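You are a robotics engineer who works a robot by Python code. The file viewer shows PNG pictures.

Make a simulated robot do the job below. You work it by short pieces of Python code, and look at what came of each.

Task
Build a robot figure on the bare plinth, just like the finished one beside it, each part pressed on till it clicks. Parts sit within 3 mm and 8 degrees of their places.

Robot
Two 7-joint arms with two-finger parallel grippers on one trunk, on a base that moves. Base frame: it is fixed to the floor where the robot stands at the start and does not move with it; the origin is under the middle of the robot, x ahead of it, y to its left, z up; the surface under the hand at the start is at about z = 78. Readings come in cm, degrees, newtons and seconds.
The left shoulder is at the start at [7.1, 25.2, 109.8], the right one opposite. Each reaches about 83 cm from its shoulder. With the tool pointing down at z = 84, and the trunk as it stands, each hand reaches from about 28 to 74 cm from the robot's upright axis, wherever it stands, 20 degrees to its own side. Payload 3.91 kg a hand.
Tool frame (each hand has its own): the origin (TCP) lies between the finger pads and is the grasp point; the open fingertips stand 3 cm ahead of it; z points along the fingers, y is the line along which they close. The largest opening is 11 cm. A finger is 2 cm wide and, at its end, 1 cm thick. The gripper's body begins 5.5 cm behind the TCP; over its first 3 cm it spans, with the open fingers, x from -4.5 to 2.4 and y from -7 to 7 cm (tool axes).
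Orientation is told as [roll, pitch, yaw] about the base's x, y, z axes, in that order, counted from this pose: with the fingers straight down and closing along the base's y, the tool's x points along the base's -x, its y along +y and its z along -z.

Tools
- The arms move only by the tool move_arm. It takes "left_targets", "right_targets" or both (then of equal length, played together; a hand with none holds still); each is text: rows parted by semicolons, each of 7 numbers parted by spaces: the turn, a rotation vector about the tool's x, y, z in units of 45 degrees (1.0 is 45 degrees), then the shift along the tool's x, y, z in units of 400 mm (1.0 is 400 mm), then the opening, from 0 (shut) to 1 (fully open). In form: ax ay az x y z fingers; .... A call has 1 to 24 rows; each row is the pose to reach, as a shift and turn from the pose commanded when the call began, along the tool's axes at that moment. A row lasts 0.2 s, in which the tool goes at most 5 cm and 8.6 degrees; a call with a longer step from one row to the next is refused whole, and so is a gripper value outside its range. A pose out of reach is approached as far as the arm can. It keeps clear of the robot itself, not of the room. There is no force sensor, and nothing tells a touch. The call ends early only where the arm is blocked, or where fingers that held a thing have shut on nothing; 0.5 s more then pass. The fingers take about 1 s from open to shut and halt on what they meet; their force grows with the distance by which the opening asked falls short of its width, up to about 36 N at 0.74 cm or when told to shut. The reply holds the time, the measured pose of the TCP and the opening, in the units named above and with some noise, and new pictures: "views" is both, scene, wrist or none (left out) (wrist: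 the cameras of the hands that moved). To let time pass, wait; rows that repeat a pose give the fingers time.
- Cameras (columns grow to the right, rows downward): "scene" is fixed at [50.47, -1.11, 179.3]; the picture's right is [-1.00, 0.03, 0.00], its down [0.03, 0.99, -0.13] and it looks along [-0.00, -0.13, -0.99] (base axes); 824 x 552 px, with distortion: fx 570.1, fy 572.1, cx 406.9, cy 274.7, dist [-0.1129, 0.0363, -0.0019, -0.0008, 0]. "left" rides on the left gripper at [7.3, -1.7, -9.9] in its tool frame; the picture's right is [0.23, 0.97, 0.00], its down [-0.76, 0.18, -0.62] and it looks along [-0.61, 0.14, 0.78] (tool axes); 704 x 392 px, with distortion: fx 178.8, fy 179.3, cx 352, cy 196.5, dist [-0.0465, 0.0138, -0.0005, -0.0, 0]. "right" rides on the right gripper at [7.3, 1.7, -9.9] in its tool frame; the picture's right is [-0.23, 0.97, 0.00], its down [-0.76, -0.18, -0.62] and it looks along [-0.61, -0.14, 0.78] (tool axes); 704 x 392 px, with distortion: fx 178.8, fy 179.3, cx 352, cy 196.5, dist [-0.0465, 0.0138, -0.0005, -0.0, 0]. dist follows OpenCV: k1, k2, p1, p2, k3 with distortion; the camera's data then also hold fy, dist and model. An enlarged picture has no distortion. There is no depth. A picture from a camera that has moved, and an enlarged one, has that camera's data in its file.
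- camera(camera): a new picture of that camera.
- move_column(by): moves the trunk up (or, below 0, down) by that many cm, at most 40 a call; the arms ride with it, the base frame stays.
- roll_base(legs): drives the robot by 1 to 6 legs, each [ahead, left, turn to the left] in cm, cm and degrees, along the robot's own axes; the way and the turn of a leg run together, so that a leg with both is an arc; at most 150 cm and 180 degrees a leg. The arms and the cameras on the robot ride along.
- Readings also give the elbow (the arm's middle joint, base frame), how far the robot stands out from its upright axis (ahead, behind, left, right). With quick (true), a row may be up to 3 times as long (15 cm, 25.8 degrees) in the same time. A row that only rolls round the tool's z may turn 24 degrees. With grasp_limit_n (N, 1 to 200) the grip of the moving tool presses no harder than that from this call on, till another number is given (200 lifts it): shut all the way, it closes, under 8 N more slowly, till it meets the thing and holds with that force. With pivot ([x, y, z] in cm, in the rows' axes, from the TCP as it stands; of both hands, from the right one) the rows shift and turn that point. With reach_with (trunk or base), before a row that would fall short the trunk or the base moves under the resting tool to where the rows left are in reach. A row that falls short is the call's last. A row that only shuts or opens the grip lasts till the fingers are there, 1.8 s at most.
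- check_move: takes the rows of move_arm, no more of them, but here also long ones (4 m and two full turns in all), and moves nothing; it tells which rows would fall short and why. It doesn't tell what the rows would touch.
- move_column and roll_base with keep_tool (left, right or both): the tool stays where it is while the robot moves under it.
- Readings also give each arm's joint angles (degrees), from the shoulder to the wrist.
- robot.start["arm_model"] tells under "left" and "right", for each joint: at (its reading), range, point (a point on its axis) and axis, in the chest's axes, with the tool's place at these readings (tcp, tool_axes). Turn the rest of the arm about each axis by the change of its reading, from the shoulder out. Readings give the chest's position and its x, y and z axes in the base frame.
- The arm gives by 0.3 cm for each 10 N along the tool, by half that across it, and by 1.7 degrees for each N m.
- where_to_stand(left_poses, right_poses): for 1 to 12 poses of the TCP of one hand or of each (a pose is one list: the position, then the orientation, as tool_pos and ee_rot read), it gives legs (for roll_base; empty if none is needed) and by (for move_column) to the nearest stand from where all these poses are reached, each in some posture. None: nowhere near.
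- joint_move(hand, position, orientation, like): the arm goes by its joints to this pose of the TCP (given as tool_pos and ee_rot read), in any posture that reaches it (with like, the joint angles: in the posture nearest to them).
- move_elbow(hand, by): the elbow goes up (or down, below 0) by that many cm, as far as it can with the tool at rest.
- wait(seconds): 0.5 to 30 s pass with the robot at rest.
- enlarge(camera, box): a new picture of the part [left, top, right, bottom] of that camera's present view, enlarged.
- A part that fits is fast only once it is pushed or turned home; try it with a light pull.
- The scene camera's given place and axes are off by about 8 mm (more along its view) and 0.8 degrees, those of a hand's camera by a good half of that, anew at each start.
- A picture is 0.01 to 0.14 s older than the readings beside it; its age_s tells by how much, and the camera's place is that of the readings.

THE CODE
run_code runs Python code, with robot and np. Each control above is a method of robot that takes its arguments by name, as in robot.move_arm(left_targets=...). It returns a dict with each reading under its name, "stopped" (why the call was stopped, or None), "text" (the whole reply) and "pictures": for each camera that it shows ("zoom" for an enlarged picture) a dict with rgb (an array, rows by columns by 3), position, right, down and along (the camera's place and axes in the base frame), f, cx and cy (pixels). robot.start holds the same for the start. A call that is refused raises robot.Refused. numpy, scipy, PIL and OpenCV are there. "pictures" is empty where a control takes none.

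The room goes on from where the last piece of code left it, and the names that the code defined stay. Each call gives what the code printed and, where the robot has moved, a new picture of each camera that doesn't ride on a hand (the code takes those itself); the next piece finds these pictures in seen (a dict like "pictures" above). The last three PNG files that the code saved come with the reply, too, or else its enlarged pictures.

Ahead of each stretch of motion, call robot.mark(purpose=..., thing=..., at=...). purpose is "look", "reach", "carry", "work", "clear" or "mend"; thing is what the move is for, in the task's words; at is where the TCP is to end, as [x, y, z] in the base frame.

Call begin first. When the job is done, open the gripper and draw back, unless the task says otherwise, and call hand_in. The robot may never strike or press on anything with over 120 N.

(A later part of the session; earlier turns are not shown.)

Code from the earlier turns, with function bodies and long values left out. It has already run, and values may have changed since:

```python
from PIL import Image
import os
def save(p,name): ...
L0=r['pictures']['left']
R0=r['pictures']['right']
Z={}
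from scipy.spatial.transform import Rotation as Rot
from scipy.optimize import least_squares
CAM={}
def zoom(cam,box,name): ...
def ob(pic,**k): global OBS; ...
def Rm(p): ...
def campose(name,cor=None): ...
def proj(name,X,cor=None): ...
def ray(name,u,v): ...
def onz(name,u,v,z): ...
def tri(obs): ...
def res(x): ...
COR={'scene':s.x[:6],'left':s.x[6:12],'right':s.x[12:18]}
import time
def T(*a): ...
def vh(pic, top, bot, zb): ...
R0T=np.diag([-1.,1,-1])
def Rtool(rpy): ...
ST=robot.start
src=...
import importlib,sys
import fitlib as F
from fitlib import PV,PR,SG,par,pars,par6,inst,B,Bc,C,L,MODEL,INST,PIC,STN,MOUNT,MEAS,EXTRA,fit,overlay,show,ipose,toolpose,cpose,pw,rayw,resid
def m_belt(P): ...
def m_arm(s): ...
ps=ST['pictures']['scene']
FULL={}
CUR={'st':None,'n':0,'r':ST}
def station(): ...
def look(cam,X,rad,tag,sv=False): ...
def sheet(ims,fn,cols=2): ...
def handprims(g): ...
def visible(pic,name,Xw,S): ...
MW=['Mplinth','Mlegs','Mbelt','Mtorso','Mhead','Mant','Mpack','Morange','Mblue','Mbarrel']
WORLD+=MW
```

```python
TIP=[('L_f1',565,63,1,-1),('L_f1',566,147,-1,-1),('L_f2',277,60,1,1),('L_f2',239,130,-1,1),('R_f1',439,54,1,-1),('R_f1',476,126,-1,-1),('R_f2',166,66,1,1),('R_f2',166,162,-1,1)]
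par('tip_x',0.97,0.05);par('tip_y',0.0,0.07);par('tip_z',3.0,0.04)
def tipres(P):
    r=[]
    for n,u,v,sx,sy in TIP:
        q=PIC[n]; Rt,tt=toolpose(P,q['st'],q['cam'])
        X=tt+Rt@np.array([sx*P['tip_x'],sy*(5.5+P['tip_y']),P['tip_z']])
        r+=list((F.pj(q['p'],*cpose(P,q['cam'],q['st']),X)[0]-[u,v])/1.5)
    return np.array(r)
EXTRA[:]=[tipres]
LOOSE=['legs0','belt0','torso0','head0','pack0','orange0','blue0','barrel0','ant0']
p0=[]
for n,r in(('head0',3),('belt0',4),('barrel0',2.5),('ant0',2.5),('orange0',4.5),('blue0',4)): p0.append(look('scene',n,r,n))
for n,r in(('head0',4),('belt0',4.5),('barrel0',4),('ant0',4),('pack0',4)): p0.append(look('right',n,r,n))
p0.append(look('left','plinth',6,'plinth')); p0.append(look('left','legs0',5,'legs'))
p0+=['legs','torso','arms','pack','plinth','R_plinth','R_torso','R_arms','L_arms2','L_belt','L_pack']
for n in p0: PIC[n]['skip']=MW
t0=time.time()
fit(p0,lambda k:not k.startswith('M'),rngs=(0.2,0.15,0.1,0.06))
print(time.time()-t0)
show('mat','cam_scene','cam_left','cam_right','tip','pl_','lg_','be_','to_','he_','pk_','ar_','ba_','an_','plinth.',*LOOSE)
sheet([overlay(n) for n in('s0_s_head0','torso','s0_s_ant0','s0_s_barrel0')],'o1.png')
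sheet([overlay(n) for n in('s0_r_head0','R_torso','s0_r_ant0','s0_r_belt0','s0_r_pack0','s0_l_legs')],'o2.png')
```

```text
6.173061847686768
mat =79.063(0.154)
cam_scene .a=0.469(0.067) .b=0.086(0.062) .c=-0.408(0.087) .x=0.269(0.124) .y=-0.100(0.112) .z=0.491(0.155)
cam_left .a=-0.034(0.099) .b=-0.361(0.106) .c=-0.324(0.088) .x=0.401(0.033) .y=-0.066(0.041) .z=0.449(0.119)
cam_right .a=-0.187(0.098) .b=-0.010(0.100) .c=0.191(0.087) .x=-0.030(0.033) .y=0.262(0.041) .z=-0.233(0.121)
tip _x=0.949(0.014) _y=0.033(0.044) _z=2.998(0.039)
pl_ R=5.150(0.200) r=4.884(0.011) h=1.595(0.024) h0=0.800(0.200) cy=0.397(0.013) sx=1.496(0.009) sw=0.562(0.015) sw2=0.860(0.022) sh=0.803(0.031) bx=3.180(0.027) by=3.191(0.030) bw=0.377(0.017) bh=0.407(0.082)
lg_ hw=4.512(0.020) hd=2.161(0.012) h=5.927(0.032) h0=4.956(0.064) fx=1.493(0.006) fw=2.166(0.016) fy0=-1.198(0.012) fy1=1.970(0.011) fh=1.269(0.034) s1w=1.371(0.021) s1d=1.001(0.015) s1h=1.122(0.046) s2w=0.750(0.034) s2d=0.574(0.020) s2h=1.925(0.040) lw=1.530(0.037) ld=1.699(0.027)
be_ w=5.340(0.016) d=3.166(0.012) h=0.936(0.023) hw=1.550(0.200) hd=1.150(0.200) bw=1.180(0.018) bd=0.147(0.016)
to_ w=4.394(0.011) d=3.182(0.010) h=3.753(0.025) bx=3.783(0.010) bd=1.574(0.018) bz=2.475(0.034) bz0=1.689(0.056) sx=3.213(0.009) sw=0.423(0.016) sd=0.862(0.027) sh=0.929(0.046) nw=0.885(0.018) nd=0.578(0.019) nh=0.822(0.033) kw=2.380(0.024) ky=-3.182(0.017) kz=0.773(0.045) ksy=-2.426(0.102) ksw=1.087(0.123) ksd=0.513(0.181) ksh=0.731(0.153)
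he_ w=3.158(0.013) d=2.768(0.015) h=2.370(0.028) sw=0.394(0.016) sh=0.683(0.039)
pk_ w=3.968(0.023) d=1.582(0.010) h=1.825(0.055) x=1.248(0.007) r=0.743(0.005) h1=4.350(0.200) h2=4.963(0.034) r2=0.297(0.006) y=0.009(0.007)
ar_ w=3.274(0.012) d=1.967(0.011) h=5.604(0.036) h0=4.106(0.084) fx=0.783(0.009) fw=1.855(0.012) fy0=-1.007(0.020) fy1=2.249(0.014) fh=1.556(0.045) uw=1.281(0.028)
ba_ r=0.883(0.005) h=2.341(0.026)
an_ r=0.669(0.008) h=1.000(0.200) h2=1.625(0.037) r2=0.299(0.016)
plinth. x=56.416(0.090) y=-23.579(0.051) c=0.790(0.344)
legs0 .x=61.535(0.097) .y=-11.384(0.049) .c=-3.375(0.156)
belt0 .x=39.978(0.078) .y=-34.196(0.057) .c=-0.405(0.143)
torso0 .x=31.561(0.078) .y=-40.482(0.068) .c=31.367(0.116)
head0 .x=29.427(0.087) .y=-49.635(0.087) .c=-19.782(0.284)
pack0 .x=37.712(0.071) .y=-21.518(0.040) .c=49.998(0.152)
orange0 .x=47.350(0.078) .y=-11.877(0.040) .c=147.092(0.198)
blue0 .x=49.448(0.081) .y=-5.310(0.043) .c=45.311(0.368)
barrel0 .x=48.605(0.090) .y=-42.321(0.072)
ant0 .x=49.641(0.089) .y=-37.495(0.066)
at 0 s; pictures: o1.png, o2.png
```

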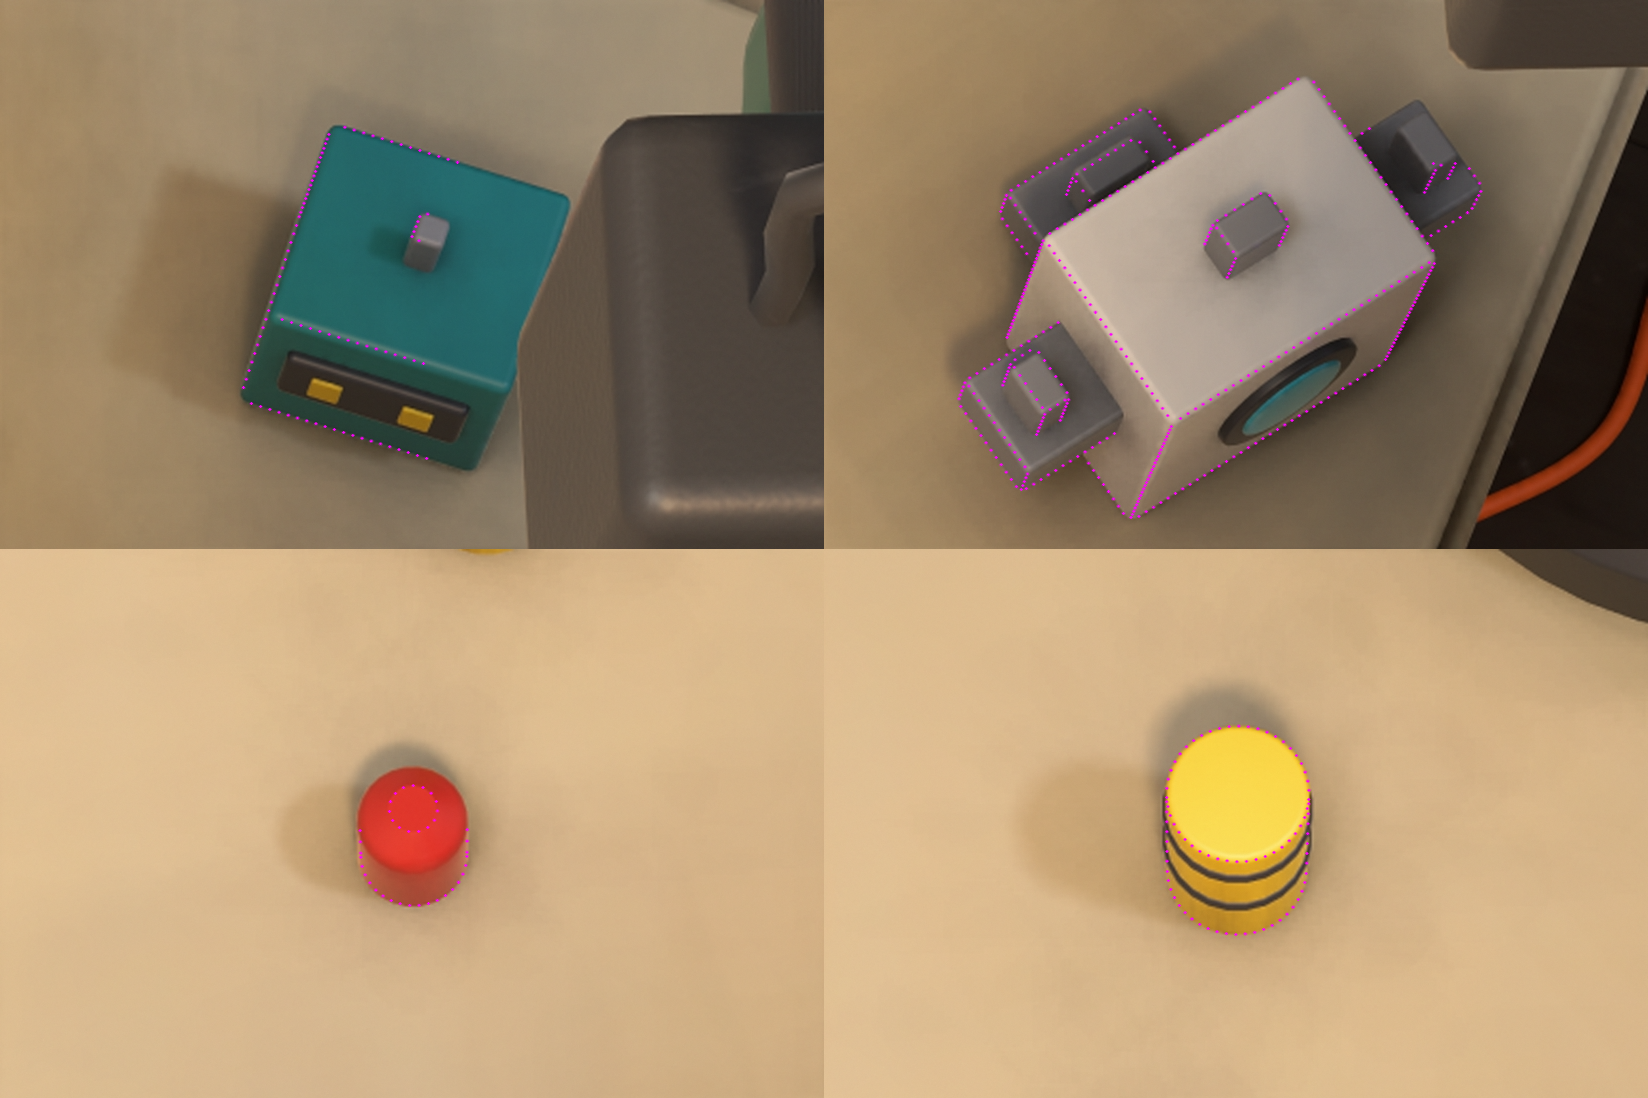

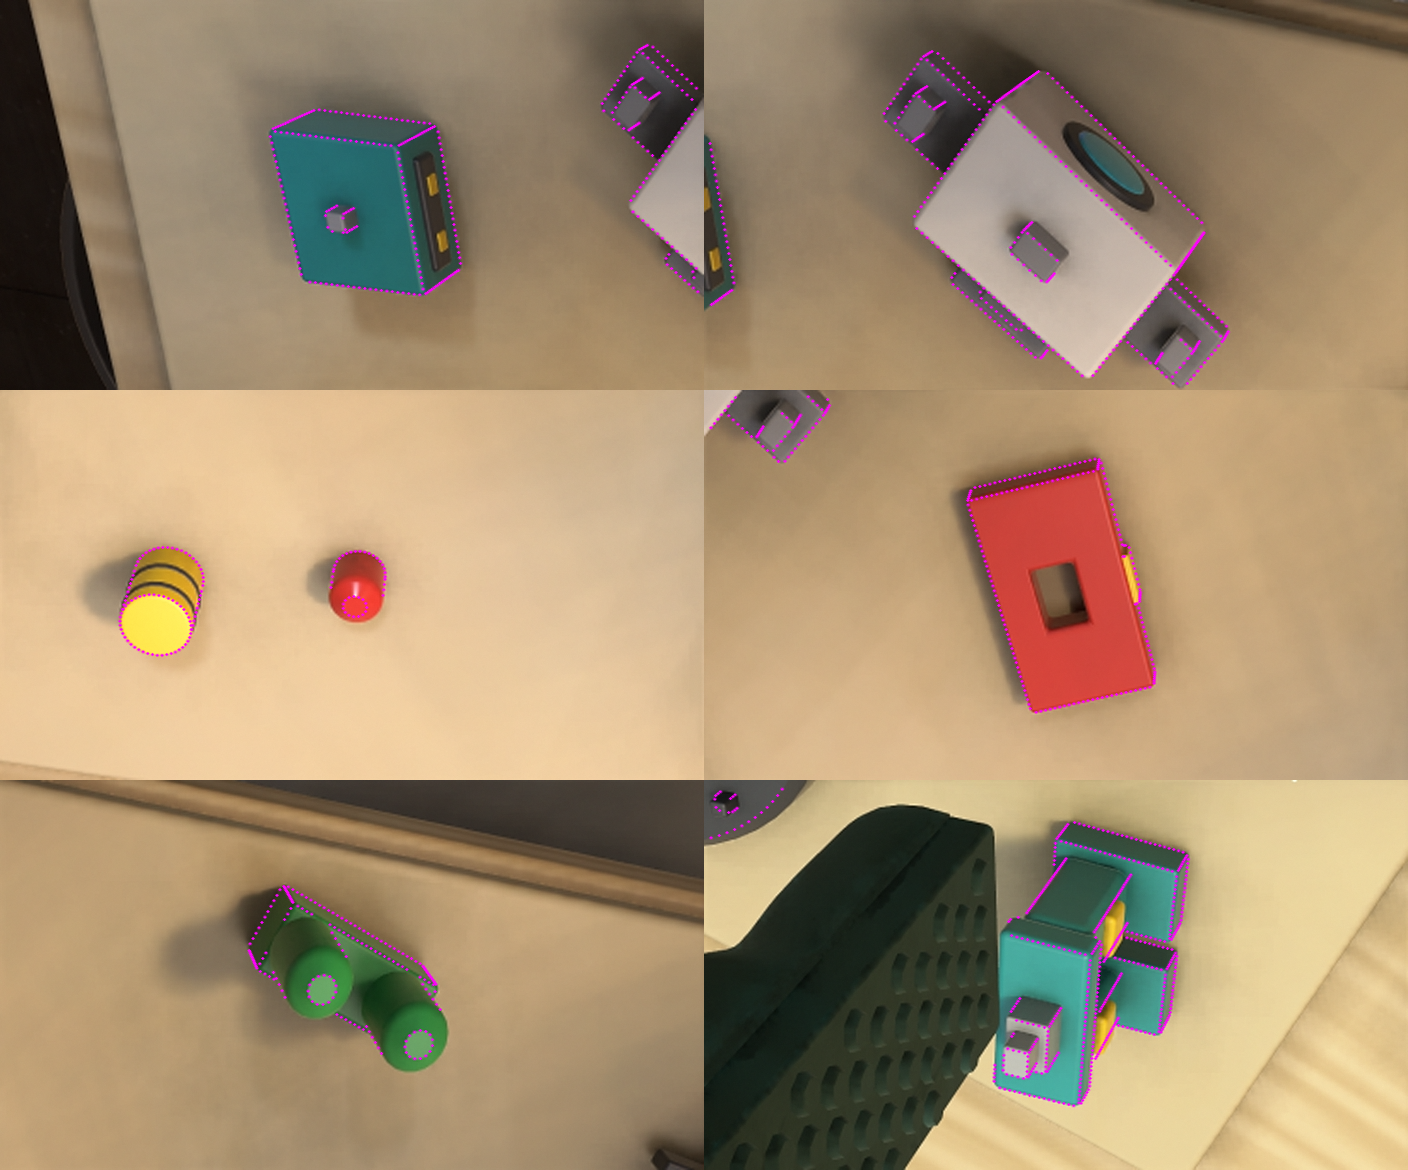

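```python
def setp(**k):
    for n,v in k.items(): n=n.replace('__','.'); PV[n]=PR[n]=v
setp(Mlegs__z=1.6,Mbelt__z=5.95,Mtorso__z=6.95,Mhead__z=3.77,Mant__z=2.38,Mpack__y=-2.45,Mpack__z=0.8,Morange__z=-1.55,Mblue__z=-1.55,Morange__x=4.0,Mblue__x=-4.0,Mplinth__y=-50.72,Mplinth__x=41.8)
MODEL['mplinth']=lambda P:[C(0,P['pl_cy'],5.0,0,P['pl_h']-.05,0,0,0)]
INST['Mplinth']['model']='mplinth'
pm=[look('scene',[41.8,-50.7,88],6.5,'model'),look('right',[41.8,-50.7,88],8,'model')]
fit(pm,lambda k:k.startswith('M'),rngs=(0.25,0.2,0.1,0.06),only=MW)
show(*MW)
sheet([overlay(n) for n in pm],'o1.png')
def pose(h):
    r=CUR['r']; return Rtool(r[h+'_ee_rot']),np.array(r[h+'_tool_pos'])
CMD={h:[Rtool([0,0,0]),pose(h)[1],1.0] for h in('left','right')}
def rowtext(h,poses):
    R0,p0_,_=CMD[h]; rows=[]
    for R,p,g in poses:
        a=Rot.from_matrix(R0.T@R).as_rotvec(degrees=True)/45; s=R0.T@(np.array(p)-p0_)/40
        rows.append(' '.join('%.6f'%v for v in [*a,*s,g]))
    return '; '.join(rows)
def chk(h,wps):
    r=robot.check_move(**{h+'_targets':rowtext(h,[(Rtool([0,0,w[3]]),w[:3],1.0) for w in wps])}); print(h,r['text'])
chk('left',[(61.5,-11.4,93,-3),(61.5,-11.4,86,-3),(56.4,-23.6,90,0),(56.4,-23.6,87,0),(56.4,-23.6,97,0),(49.5,-5.3,86,45),(53,-23.6,93,0),(53,-23.6,101,0),(50,-15,95,75),(47.3,-11.9,86,147),(53,-15,95,75),(60,-23.6,93,0)])
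chk('right',[(40,-34,82,0),(56.4,-23.6,89,0),(31.5,-40.5,84,31),(56.4,-23.6,92,0),(29.4,-49.6,83,-20),(56.4,-23.6,96,0),(37.7,-21.5,85,50),(37.7,-21.5,85,-40),(56.4,-26,94,-90),(48.6,-42,82,0),(59.6,-20.3,84,-45)])
```

```text
Mplinth .x=41.748(0.117) .y=-50.816(0.117) .c=-3.627(0.116)
Mlegs .x=-0.023(0.117) .y=-0.004(0.117) .z=1.600(0.030)
Mbelt .z=5.813(0.035)
Mtorso .z=7.084(0.031)
Mhead .z=3.810(0.023)
Mant .z=2.355(0.031)
Mpack .x=0.004(0.011) .y=-2.505(0.024) .z=0.837(0.040)
Morange .x=4.053(0.006) .y=0.101(0.111) .z=-1.514(0.191)
Mblue .x=-4.040(0.006) .y=0.009(0.019) .z=-1.669(0.033)
Mbarrel .x=3.184(0.117) .y=3.141(0.119) .z=1.542(0.060)
left left hand would fall short: row 1, 2, 3, 4, 5, 6, 7, 8, 9, 11, 12 (row 1: the arm would meet the robot's body; short by 5.9 cm and 0.0 degrees; no clear posture reaches the last pose from here; it does with the base 14.1 cm ahead and -14.1 to the left; with reach_with the robot looks for a place from which the rows are in reach)
right right hand would fall short: row 11 (row 11: joint 1, 2 at its end (1 is at the shoulder); short by 0.4 cm and 1.0 degrees; another posture of the arm reaches the last pose; with reach_with the robot looks for a place from which the rows are in reach)
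at 0 s; pictures: scene, o1.png
```

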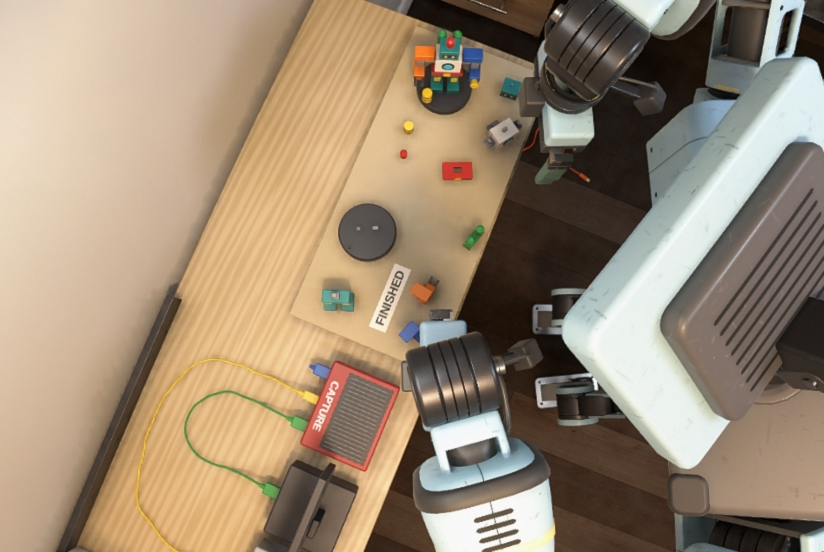

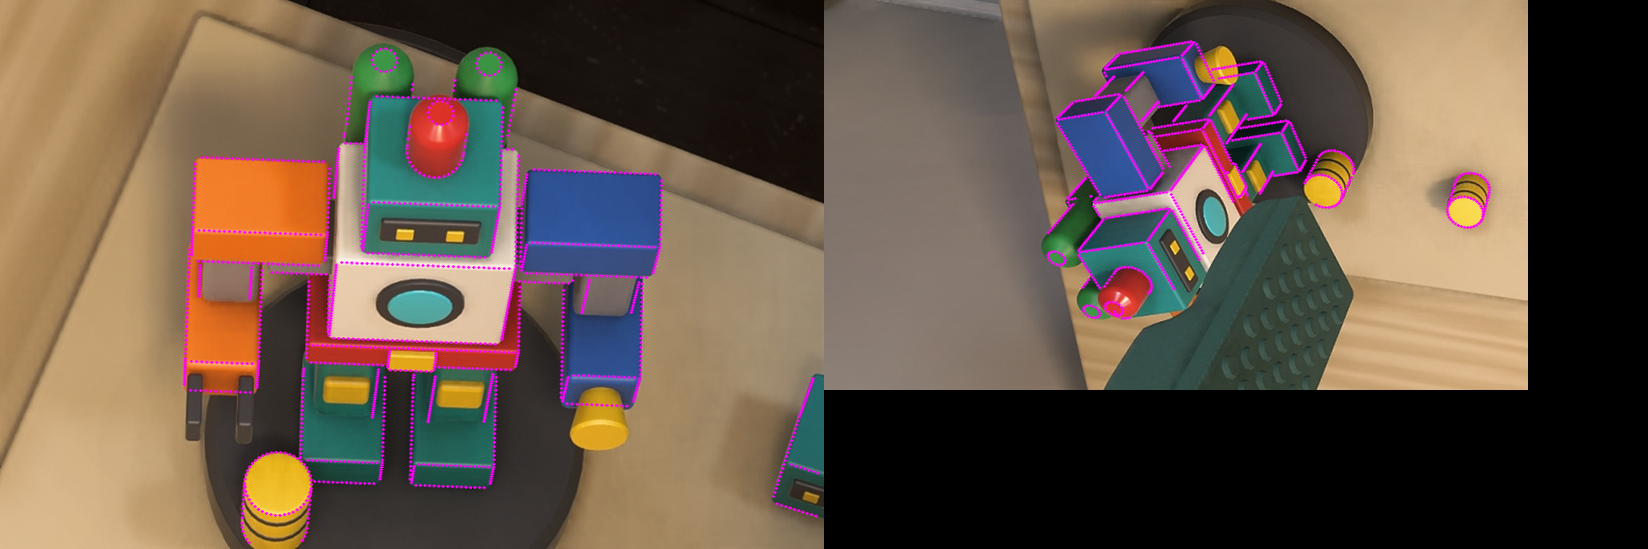

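```python
chk('right',[(61.5,-11.4,93,-3),(61.5,-11.4,86,-3),(56.4,-23.6,90,0),(56.4,-23.6,87,0),(56.4,-23.6,97,0),(49.5,-5.3,86,45),(53,-23.6,93,0),(53,-23.6,101,0),(47.3,-11.9,86,-33),(53,-15,95,-100),(60,-23.6,93,-179)])
chk('right',[(47.3,-11.9,96,70),(47.3,-11.9,86,147),(53,-15,95,70),(60,-23.6,93,0)])
chk('right',[(47.3,-11.9,86,-33),(53,-15,95,-100),(60,-23.6,93,-179)])
chk('right',[(48.6,-42,82,0),(59.6,-20.3,84,0)])
chk('right',[(61.5,-11.4,93,-3),(61.5,-11.4,86,-3)])
allR=[[61.5,-11.4,86,0,0,-3],[56.4,-23.6,87,0,0,0],[40,-34,82,0,0,0],[31.5,-40.5,84,0,0,31],[29.4,-49.6,83,0,0,-20],[37.7,-21.5,85,0,0,50],[48.6,-42,82,0,0,0],[59.6,-20.3,83,0,0,0],[49.5,-5.3,86,0,0,45],[47.3,-11.9,86,0,0,147],[60,-23.6,93,0,0,0],[56.4,-23.6,101,0,0,0]]
print(robot.where_to_stand(right_poses=allR)['text'])
print(robot.where_to_stand(right_poses=allR[1:8],left_poses=[allR[i] for i in(0,1,8,9,10)])['text'])
```

```text
right right hand would fall short: row 1, 2, 3, 6, 7, 11 (row 1: joint 2 at its end (1 is at the shoulder); short by 10.0 cm and 0.0 degrees; another posture of the arm reaches the last pose; with reach_with the robot looks for a place from which the rows are in reach)
right every row is in reach
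right right hand would fall short: row 3 (row 3: joint 2, 7 at its end (1 is at the shoulder); short by 8.8 cm and 63.0 degrees; another posture of the arm reaches the last pose; with reach_with the robot looks for a place from which the rows are in reach)
right right hand would fall short: row 2 (row 2: joint 1, 2 at its end (1 is at the shoulder); short by 0.4 cm and 0.0 degrees; another posture of the arm reaches the last pose; with reach_with the robot looks for a place from which the rows are in reach)
right right hand would fall short: row 1, 2 (row 1: joint 2 at its end (1 is at the shoulder); short by 10.0 cm and 0.0 degrees; another posture of the arm reaches the last pose; with reach_with the robot looks for a place from which the rows are in reach)
legs: [[7.5, 15.0, 0.0]]
by: 0.0
legs: [[7.5, -7.5, 0.0], [0.0, 0.0, -15.0]]
by: 0.0
at 0 s; pictures: scene
```

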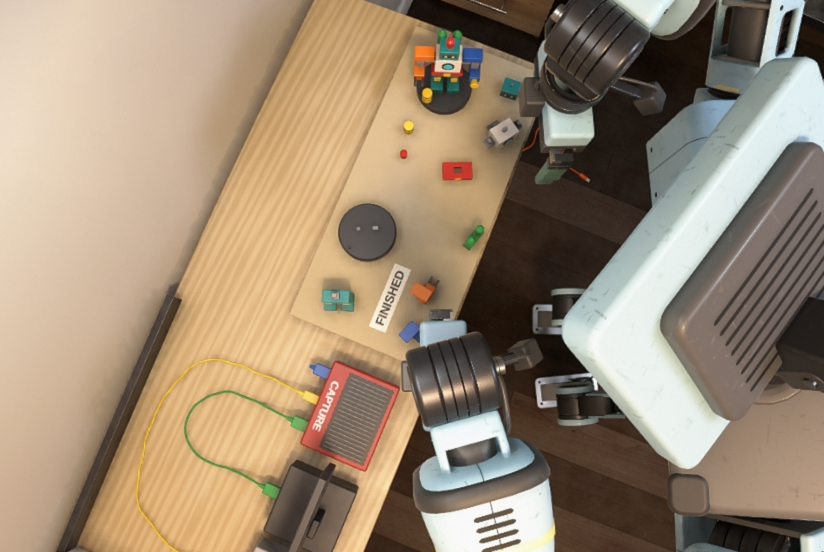

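```python
AM=ST['arm_model']; CH=np.array(ST['chest position']); CA=np.array(ST['chest axes']).T
def fk(h,q):
    m=AM[h]; R=np.eye(3); t=np.zeros(3); pts=[]
    for i in range(7):
        p=np.array(m['point'][i]); pts.append(R@p+t)
        Ri=F.rv(np.array(m['axis'][i])*np.radians(q[i]-m['at'][i])); t=t+R@(p-Ri@p); R=R@Ri
    return CA@R@np.array(m['tool_axes']).T, CH+CA@(R@np.array(m['tcp'])+t), [CH+CA@p for p in pts]
print(fk('right',ST['right_joint angles'])[:2],fk('right',ST['right_joint angles'])[2][3])
def ik(h,w,q0,wt=0.003):
    Rg=Rtool([0,0,w[3]]); rg=np.array(AM[h]['range']); q0=np.clip(q0,rg[:,0]+1,rg[:,1]-1)
    def r(q):
        R,t,_=fk(h,q); return np.r_[t-w[:3],Rot.from_matrix(Rg.T@R).as_rotvec(degrees=True)*.5,(q-q0)*wt]
    s=least_squares(r,q0,bounds=(rg[:,0],rg[:,1])); return s.x,np.linalg.norm(s.fun[:6]),fk(h,s.x)[2][3]
def tostand(w,sd):
    c,s=np.cos(np.radians(sd[2])),np.sin(np.radians(sd[2])); d=np.array(w[:2])-sd[:2]
    return np.array([c*d[0]+s*d[1],-s*d[0]+c*d[1],w[2],w[3]-sd[2]])
WL=[(61.5,-11.4,93,-3),(61.5,-11.4,86,-3),(56.4,-23.6,90,0),(56.4,-23.6,87,0),(56.4,-23.6,97,0),(49.5,-5.3,86,45),(53,-23.6,93,0),(53,-23.6,101,0),(50,-15,95,75),(47.3,-11.9,86,147),(53,-15,95,75),(60,-23.6,100,0),(60,-23.6,92,0)]
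WR=[(40,-34,95,0),(40,-34,82,0),(56.4,-23.6,89,0),(31.5,-40.5,84,31),(56.4,-23.6,92,0),(37.7,-21.5,85,50),(37.7,-21.5,85,-40),(56.4,-26,94,-90),(29.4,-49.6,83,-20),(56.4,-23.6,96,0),(48.6,-42,82,0),(59.6,-20.3,84,0)]
for sd in([9,-4,-22],[8,-6,-18]):
    print(sd); chk('left',[tostand(w,sd) for w in WL])
    q=np.array(ST['left_joint angles'])
    for w in WL: q,e,el=ik('left',tostand(w,sd),q); print('L',w,np.round(q),round(e,2),el)
    q=np.array([120,40,90,100,60,-90,0.])
    for w in WR: q,e,el=ik('right',tostand(w,sd),q); print('R',w,np.round(q),round(e,2),el)
```

```text
(array([[-1., -0., -0.],
       [-0.,  1., -0.],
       [ 0., -0., -1.]]), array([ 32.43, -28.55, 113.97])) [ 10.08 -49.8  132.2 ]
[9, -4, -22]
left every row is in reach
L (61.5, -11.4, 93, -3) [ 134.   30. -105.   99.  -79.   81.  -94.] 0.0 [ 36.62  39.53 116.35]
L (61.5, -11.4, 86, -3) [ 128.   29. -108.   99.  -85.   75.  -93.] 0.0 [ 37.38  39.11 112.92]
L (56.4, -23.6, 90, 0) [ 129.   10. -104.   86.  -80.   79.  -84.] 0.0 [ 40.14  27.85 114.44]
L (56.4, -23.6, 87, 0) [ 127.    9. -105.   85.  -82.   76.  -84.] 0.0 [ 40.34  27.62 112.86]
L (56.4, -23.6, 97, 0) [135.  10. -99.  85. -75.  85. -85.] 0.0 [ 39.44  28.02 117.93]
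L (49.5, -5.3, 86, 45) [ 128.   38. -108.  129.  -93.   76.  -23.] 0.0 [ 34.84  43.69 112.66]
L (53, -23.6, 93, 0) [128.  10. -96.  91. -82.  85. -78.] 0.0 [ 40.14  28.03 114.34]
L (53, -23.6, 101, 0) [135.  10. -91.  88. -75.  92. -79.] 0.0 [ 39.35  27.85 118.34]
L (50, -15, 95, 75) [ 136.   23. -100.  113.  -77.   81.    4.] 0.0 [ 37.81  35.41 118.31]
L (47.3, -11.9, 86, 147) [ 128.   25. -108.  122.  -91.   74.   84.] 0.0 [ 38.32  36.7  113.47]
L (53, -15, 95, 75) [132.  25. -96. 108. -80.  86.  -0.] 0.0 [ 38.08  36.32 115.86]
L (60, -23.6, 100, 0) [131.  10. -90.  76. -80.  94. -91.] 0.0 [ 39.83  27.88 116.23]
L (60, -23.6, 92, 0) [124.  10. -94.  79. -85.  87. -90.] 0.0 [ 40.34  28.27 112.17]
R (40, -34, 95, 0) [  99.   38.  -57.  126.   87. -115.   61.] 0.0 [ 33.7  -43.56 101.14]
R (40, -34, 82, 0) [  86.   41.  -69.  125.   68. -102.   54.] 0.0 [ 30.12 -44.97  95.72]
R (56.4, -23.6, 89, 0) [ 102.    9.  -69.   87.   70. -106.   49.] 0.0 [ 39.12 -27.75 100.39]
R (31.5, -40.5, 84, 31) [ 89.  64. -71. 139.  74. -94.  19.] 0.0 [ 22.44 -53.78 101.67]
R (56.4, -23.6, 92, 0) [ 107.   10.  -71.   87.   76. -105.   51.] 0.0 [ 39.85 -28.09 103.5 ]
R (37.7, -21.5, 85, 50) [  99.   23.  -82.  129.   74. -102.   30.] 0.0 [ 36.88 -35.65  98.66]
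R (37.7, -21.5, 85, -40) [  87.   21.  -71.  129.   68. -113.  117.] 0.0 [ 34.68 -34.35  93.2 ]
R (56.4, -26, 94, -90) [ 102.    9.  -60.   87.   69. -115.  137.] 0.0 [ 39.28 -28.   101.04]
R (29.4, -49.6, 83, -20) [ 85.  79. -69. 133.  77. -85.  51.] 0.0 [ 15.32 -57.3  105.42]
R (56.4, -23.6, 96, 0) [ 114.   10.  -73.   86.   83. -105.   52.] 0.0 [ 40.34 -28.22 107.25]
R (48.6, -42, 82, 0) [100.  42. -78. 102.  75. -91.  37.] 0.0 [ 32.5  -45.15 101.07]
R (59.6, -20.3, 84, 0) [105.   3. -80.  74.  73. -94.  47.] 0.0 [ 39.53 -23.9  101.63]
[8, -6, -18]
left every row is in reach
L (61.5, -11.4, 93, -3) [ 133.   27. -104.   96.  -79.   81.  -99.] 0.0 [ 37.37  37.94 116.22]
L (61.5, -11.4, 86, -3) [ 127.   27. -108.   95.  -85.   75.  -98.] 0.0 [ 38.07  37.53 112.76]
L (56.4, -23.6, 90, 0) [ 129.    7. -103.   83.  -79.   79.  -88.] 0.0 [ 40.24  26.47 114.32]
L (56.4, -23.6, 87, 0) [ 126.    7. -105.   83.  -82.   77.  -88.] 0.0 [ 40.42  26.24 112.72]
L (56.4, -23.6, 97, 0) [135.   8. -99.  82. -74.  85. -89.] 0.0 [ 39.56  26.63 117.82]
L (49.5, -5.3, 86, 45) [ 128.   37. -108.  126.  -93.   75.  -29.] 0.0 [ 35.23  43.06 112.86]
L (53, -23.6, 93, 0) [129.   8. -97.  89. -81.  85. -82.] 0.0 [ 40.2   26.87 114.43]
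L (53, -23.6, 101, 0) [135.   8. -92.  86. -75.  91. -83.] 0.0 [ 39.39  26.7  118.44]
L (50, -15, 95, 75) [ 137.   21. -101.  111.  -77.   80.   -0.] 0.0 [ 38.01  34.58 118.52]
L (47.3, -11.9, 86, 147) [ 129.   24. -109.  120.  -90.   73.   79.] 0.0 [ 38.48  36.05 113.98]
L (53, -15, 95, 75) [132.  23. -97. 106. -80.  85.  -5.] 0.0 [ 38.37  35.27 116.19]
L (60, -23.6, 100, 0) [131.   7. -91.  73. -79.  94. -96.] 0.0 [ 39.89  26.18 116.41]
L (60, -23.6, 92, 0) [125.   7. -95.  75. -84.  87. -94.] 0.0 [ 40.44  26.57 112.35]
R (40, -34, 95, 0) [  98.   39.  -57.  128.   88. -115.   66.] 0.0 [ 33.25 -44.18 101.1 ]
R (40, -34, 82, 0) [  85.   43.  -68.  127.   68. -102.   59.] 0.0 [ 29.55 -45.62  95.71]
R (56.4, -23.6, 89, 0) [ 101.   11.  -68.   88.   71. -106.   53.] 0.0 [ 38.98 -28.95 100.3 ]
R (31.5, -40.5, 84, 31) [ 88.  65. -71. 142.  74. -94.  25.] 0.0 [ 21.68 -54.24 101.92]
R (56.4, -23.6, 92, 0) [ 107.   12.  -71.   88.   77. -105.   54.] 0.0 [ 39.72 -29.34 103.53]
R (37.7, -21.5, 85, 50) [  99.   24.  -82.  129.   74. -101.   35.] 0.0 [ 36.87 -35.74  98.72]
R (37.7, -21.5, 85, -40) [  87.   21.  -72.  129.   69. -112.  121.] 0.0 [ 34.7  -34.46  93.29]
R (56.4, -26, 94, -90) [ 102.   12.  -60.   89.   70. -115.  140.] 0.0 [ 39.13 -29.3  100.97]
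R (29.4, -49.6, 83, -20) [ 85.  82. -71. 136.  76. -83.  56.] 0.0 [ 13.68 -57.8  106.49]
R (56.4, -23.6, 96, 0) [ 115.   12.  -74.   88.   84. -104.   56.] 0.0 [ 40.21 -29.56 107.6 ]
R (48.6, -42, 82, 0) [100.  45. -79. 105.  76. -90.  41.] 0.0 [ 31.49 -46.58 101.6 ]
R (59.6, -20.3, 84, 0) [106.   5. -81.  75.  74. -93.  51.] 0.0 [ 39.65 -25.23 101.98]
at 0 s; pictures: scene
```

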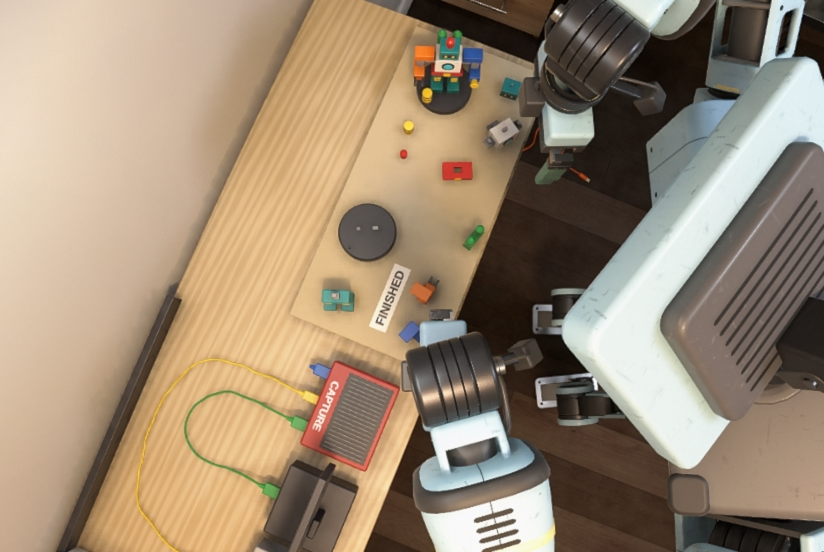

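```python
def chk2(wl,wr):
    r=robot.check_move(left_targets=rowtext('left',[(Rtool([0,0,w[3]]),w[:3],1.0) for w in wl]),right_targets=rowtext('right',[(Rtool([0,0,w[3]]),w[:3],1.0) for w in wr])); print(r['text'])
for sd in([8,-6,-18],[8,-6,-15]):
    chk('left',[tostand(w,sd) for w in WL])
    wr=[tostand(w,sd) for w in WR]; print(np.array(wr)[:3])
    chk2([(42,25,105,0)]*len(wr),wr)
    chk2([(42,25,105,0)]*3,wr[:3])
Z['R0']=R0;CAM['R0']='right'
print(onz('R0',218,130,0),onz('R0',280,50,0),onz('R0',375,8,0),onz('R0',224,68,78.5),onz('R0',694,162,78.5))
zoom('right',[200,0,600,140],'floor')
```

```text
left every row is in reach
[[ 39.09 -16.74  95.    18.  ]
 [ 39.09 -16.74  82.    18.  ]
 [ 51.47  -1.78  89.    18.  ]]
right hand would fall short: row 3, 4, 5, 6, 7, 8, 9, 10, 11, 12 (row 3: joint 1, 2 at its end (1 is at the shoulder); short by 12.8 cm and 0.0 degrees; another posture of the arm reaches the last pose; with reach_with the robot looks for a place from which the rows are in reach)
right hand would fall short: row 3 (row 3: joint 1, 2 at its end (1 is at the shoulder); short by 12.8 cm and 0.0 degrees; the last pose is in reach with the trunk moved by 5.0 cm; with reach_with the robot looks for a place from which the rows are in reach)
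left every row is in reach
[[ 38.16 -18.76  95.    15.  ]
 [ 38.16 -18.76  82.    15.  ]
 [ 51.31  -4.47  89.    15.  ]]
right hand would fall short: row 3, 4, 5, 6, 7, 8, 9, 10, 11, 12 (row 3: joint 1, 2 at its end (1 is at the shoulder); short by 9.9 cm and 0.0 degrees; another posture of the arm reaches the last pose; with reach_with the robot looks for a place from which the rows are in reach)
right hand would fall short: row 3 (row 3: joint 1, 2 at its end (1 is at the shoulder); short by 9.9 cm and 0.0 degrees; the last pose is in reach with the trunk moved by 5.0 cm; with reach_with the robot looks for a place from which the rows are in reach)
[  42.46 -127.29   -0.  ] [ 13.03 -64.54   0.  ] [  8.95 -11.44   0.  ] [ 20.4 -53.8  78.5] [70.69 61.35 78.5 ]
at 0 s; pictures: scene, floor.png
```

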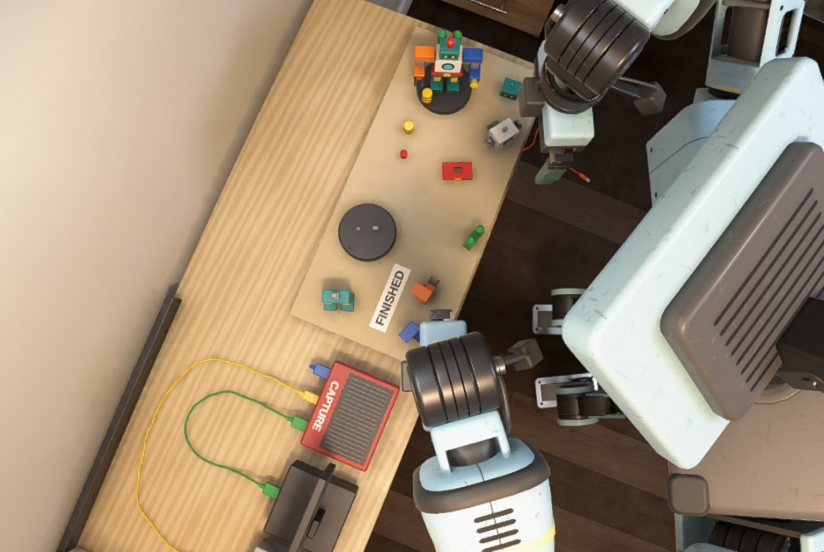

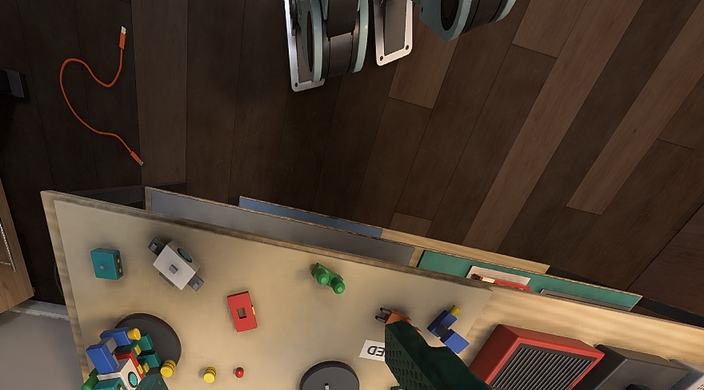

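```python
robot.mark(purpose='reach',thing='legs (stand where both hands reach the bare plinth)',at=[52.4,-18.8,110.3])
r=robot.roll_base(legs=[[8.8,-4.7,-17]]); CUR['r']=r; print(r['text'])
station()
save(FULL['left'],'L.png'); save(FULL['right'],'R.png')
```

```text
time: 1.7
left_tool_pos: [52.35, -18.77, 110.38]
left_ee_rot: [0.0, 0.0, -16.8]
left_finger_gap: 10.99
left_joint angles: [147.6, 13.0, -91.3, 88.5, -63.2, 95.5, -103.4]
left_elbow: [51.66, 11.78, 124.75]
right_tool_pos: [30.67, -42.69, 113.89]
right_ee_rot: [0.0, -0.1, -16.9]
right_finger_gap: 11.01
right_joint angles: [28.9, 129.6, 32.9, 126.0, 138.9, -87.2, 47.2]
right_elbow: [3.31, -56.18, 132.51]
trunk travel left (down, up): [-36.2, 15.2]
robot x, y, heading: [8.03, -6.18, -16.9]
stands out: [50.8, 30.3, 35.7, 57.8]
chest position: [13.15, -7.58, 110.74]
chest axes: [[0.8289, -0.2519, -0.4995], [0.2909, 0.9568, 0.0003], [0.4779, -0.1456, 0.8663]]
s1 left tcp by cam [ 52.38 -18.61 110.34] rpy [  0.01  -0.02 -16.81] read [52.35, -18.77, 110.38] [0.0, 0.0, -16.8] 10.99
s1 right tcp by cam [ 30.74 -42.81 113.93] rpy [  0.07   0.1  -17.01] read [30.67, -42.69, 113.89] [0.0, -0.1, -16.9] 11.01
at 2 s; pictures: scene, L.png, R.png
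```

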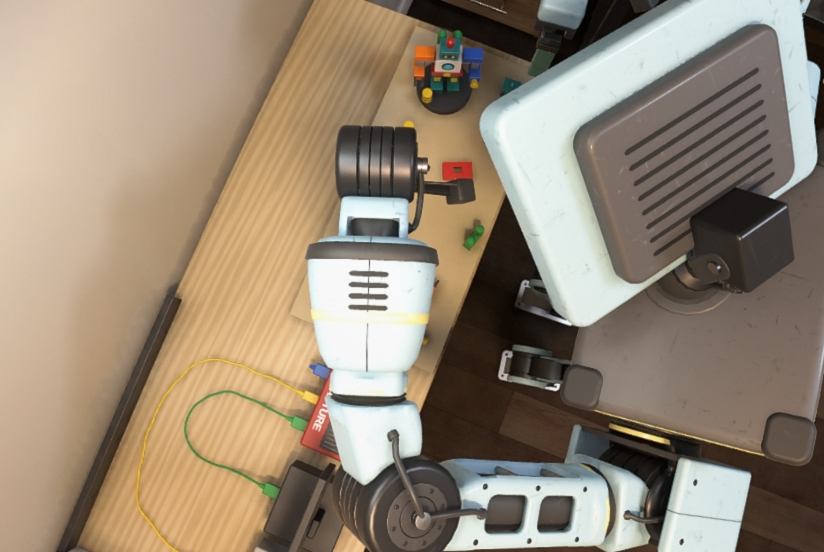

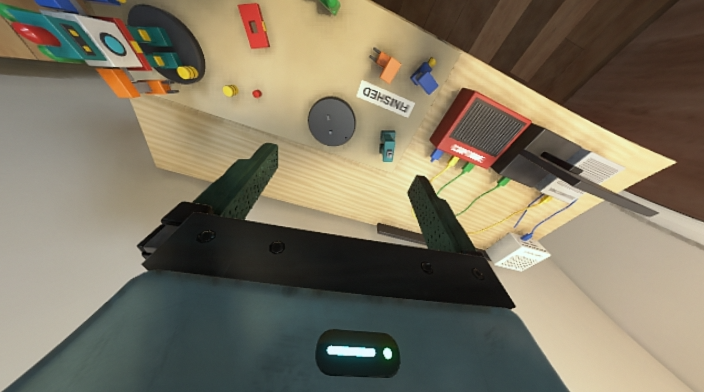

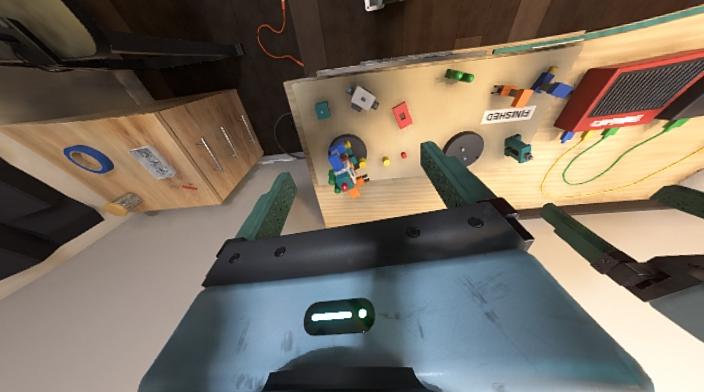

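```python
def nominal(s):
    pos=np.array([7.33,s*1.7,-9.9]); al=np.array([-0.608,-s*0.1416,0.7812]); al/=np.linalg.norm(al)
    ri=np.array([-s*0.2268,0.9739,0]); ri-=al*(ri@al); ri/=np.linalg.norm(ri)
    return np.stack([ri,np.cross(al,ri),al],1),pos
for h,s in(('left',-1),('right',1)):
    Ro,to=MOUNT[h]; Rn,tn=nominal(s)
    for st in STN:
        R,t,g,k=STN[st][h]; Rc,tc=R@Ro,t+R@to; R=Rc@Rn.T; STN[st][h]=(R,tc-R@tn,g,k); print(st,h,STN[st][h][1],Rot.from_matrix(R@R0T).as_euler('xyz',degrees=True))
    MOUNT[h]=(Rn,tn)
for h in('left','right'):
    for c in 'xy': SG['s0_%s.%s'%(h,c)]=0.12
    SG['s0_%s.c'%h]=0.15
p1=[look('left',n,r_,n) for n,r_ in(('plinth',5.5),('legs0',5),('label',6.5),('orange0',4.5),('blue0',4.5),('belt0',4),('barrel0',3.5),('ant0',3))]
p1+=[look('right',n,r_,n) for n,r_ in(('plinth',5.5),('legs0',5),('label',6.5),('orange0',4.5),('blue0',4.5),('belt0',4),('barrel0',3.5),('ant0',3),('pack0',4),('torso0',5),('head0',4))]
p1=[n for n in p1 if n]
for n in p1: PIC[n]['skip']=MW
for k in list(MEAS):
    if k[0] in pm: MEAS.pop(k)
fit(p1,lambda k:k.startswith('s1_'),rngs=(0.35,0.25))
t0=time.time()
fit(p1,lambda k:not k.startswith('M'),rngs=(0.2,0.1),allkeys=True)
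fit(p0+p1,lambda k:not k.startswith('M'),rngs=(0.1,0.06),allkeys=True)
print(time.time()-t0)
show('mat','cam_scene','cam_left','cam_right','s0_left','s0_right','s1_left','s1_right','tip','lab_','pl_','lg_','be_','to_','he_','pk_','ar_','ba_','an_','plinth.',*LOOSE)
sheet([overlay(n) for n in('s1_l_plinth','s1_l_legs0','s1_r_orange0','s1_r_legs0','s1_r_pack0','s1_r_torso0')],'o2.png')
```

```text
s0 left [ 46.14   0.68 110.32] [-0.02 -0.05  0.09]
s1 left [ 52.3  -18.63 110.32] [ -0.     0.03 -16.82]
s0 right [ 32.29 -28.6  113.91] [0.05 0.05 0.03]
s1 right [ 30.55 -42.85 113.97] [  0.03   0.05 -16.99]
8.259506940841675
mat =78.780(0.149)
cam_scene .a=0.361(0.045) .b=0.067(0.048) .c=-0.483(0.077) .x=0.313(0.108) .y=-0.263(0.085) .z=0.003(0.139)
cam_left .a=-0.111(0.069) .b=-0.304(0.080) .c=-0.373(0.078) .x=0.358(0.027) .y=-0.149(0.036) .z=0.395(0.118)
cam_right .a=-0.206(0.068) .b=0.096(0.078) .c=0.102(0.076) .x=-0.185(0.026) .y=0.164(0.037) .z=-0.317(0.119)
s0_left .a=-0.032(0.060) .b=0.006(0.062) .c=-0.042(0.067) .x=-0.068(0.053) .y=0.132(0.057) .z=0.017(0.029)
s0_right .a=-0.038(0.059) .b=-0.017(0.060) .c=-0.036(0.066) .x=-0.023(0.041) .y=-0.026(0.039) .z=0.021(0.027)
s1_left .a=-0.007(0.060) .b=-0.032(0.061) .c=-0.016(0.066) .x=0.011(0.034) .y=-0.041(0.034) .z=0.020(0.028)
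s1_right .a=0.033(0.059) .b=-0.009(0.059) .c=0.068(0.065) .x=0.001(0.036) .y=0.035(0.036) .z=-0.057(0.028)
tip _x=0.949(0.013) _y=0.031(0.044) _z=2.999(0.039)
lab_ w=3.119(0.007) l=12.058(0.025)
pl_ R=5.150(0.200) r=4.919(0.010) h=1.616(0.015) h0=0.800(0.200) cy=0.401(0.008) sx=1.506(0.008) sw=0.566(0.012) sw2=0.859(0.019) sh=0.812(0.022) bx=3.213(0.021) by=3.211(0.019) bw=0.381(0.013) bh=0.459(0.046)
lg_ hw=4.544(0.016) hd=2.169(0.009) h=5.981(0.019) h0=5.010(0.026) fx=1.501(0.005) fw=2.191(0.012) fy0=-1.199(0.008) fy1=1.998(0.008) fh=1.293(0.017) s1w=1.382(0.017) s1d=1.008(0.012) s1h=1.131(0.023) s2w=0.757(0.024) s2d=0.589(0.016) s2h=1.936(0.021) lw=1.529(0.032) ld=1.710(0.023)
be_ w=5.368(0.013) d=3.186(0.010) h=0.977(0.018) hw=1.550(0.200) hd=1.150(0.200) bw=1.175(0.015) bd=0.153(0.009)
to_ w=4.424(0.010) d=3.205(0.008) h=3.784(0.020) bx=3.808(0.009) bd=1.589(0.013) bz=2.496(0.029) bz0=1.705(0.053) sx=3.232(0.009) sw=0.424(0.014) sd=0.856(0.021) sh=0.953(0.041) nw=0.890(0.017) nd=0.580(0.017) nh=0.834(0.032) kw=2.396(0.019) ky=-3.207(0.014) kz=0.773(0.037) ksy=-2.520(0.022) ksw=1.021(0.034) ksd=0.469(0.032) ksh=0.791(0.077)
he_ w=3.180(0.010) d=2.786(0.011) h=2.385(0.023) sw=0.385(0.009) sh=0.705(0.032)
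pk_ w=3.999(0.021) d=1.595(0.009) h=1.868(0.055) x=1.257(0.006) r=0.749(0.005) h1=4.350(0.200) h2=5.000(0.024) r2=0.299(0.005) y=0.006(0.005)
ar_ w=3.302(0.008) d=1.998(0.006) h=5.620(0.016) h0=4.205(0.019) fx=0.795(0.005) fw=1.866(0.007) fy0=-1.067(0.008) fy1=2.395(0.007) fh=1.551(0.017) uw=1.251(0.012)
ba_ r=0.890(0.004) h=2.358(0.019)
an_ r=0.679(0.005) h=1.000(0.200) h2=1.631(0.026) r2=0.299(0.010)
plinth. x=56.465(0.082) y=-23.650(0.040) c=0.860(0.239)
legs0 .x=61.608(0.091) .y=-11.367(0.050) .c=-3.223(0.116)
belt0 .x=39.918(0.067) .y=-34.344(0.039) .c=-0.301(0.114)
torso0 .x=31.457(0.065) .y=-40.695(0.048) .c=31.423(0.097)
head0 .x=29.320(0.070) .y=-49.911(0.062) .c=-19.674(0.216)
pack0 .x=37.617(0.064) .y=-21.598(0.036) .c=50.030(0.131)
orange0 .x=47.314(0.073) .y=-11.878(0.043) .c=147.389(0.133)
blue0 .x=49.417(0.078) .y=-5.256(0.052) .c=45.100(0.149)
barrel0 .x=48.625(0.077) .y=-42.526(0.049)
ant0 .x=49.672(0.077) .y=-37.673(0.044)
at 2 s; pictures: o2.png
```

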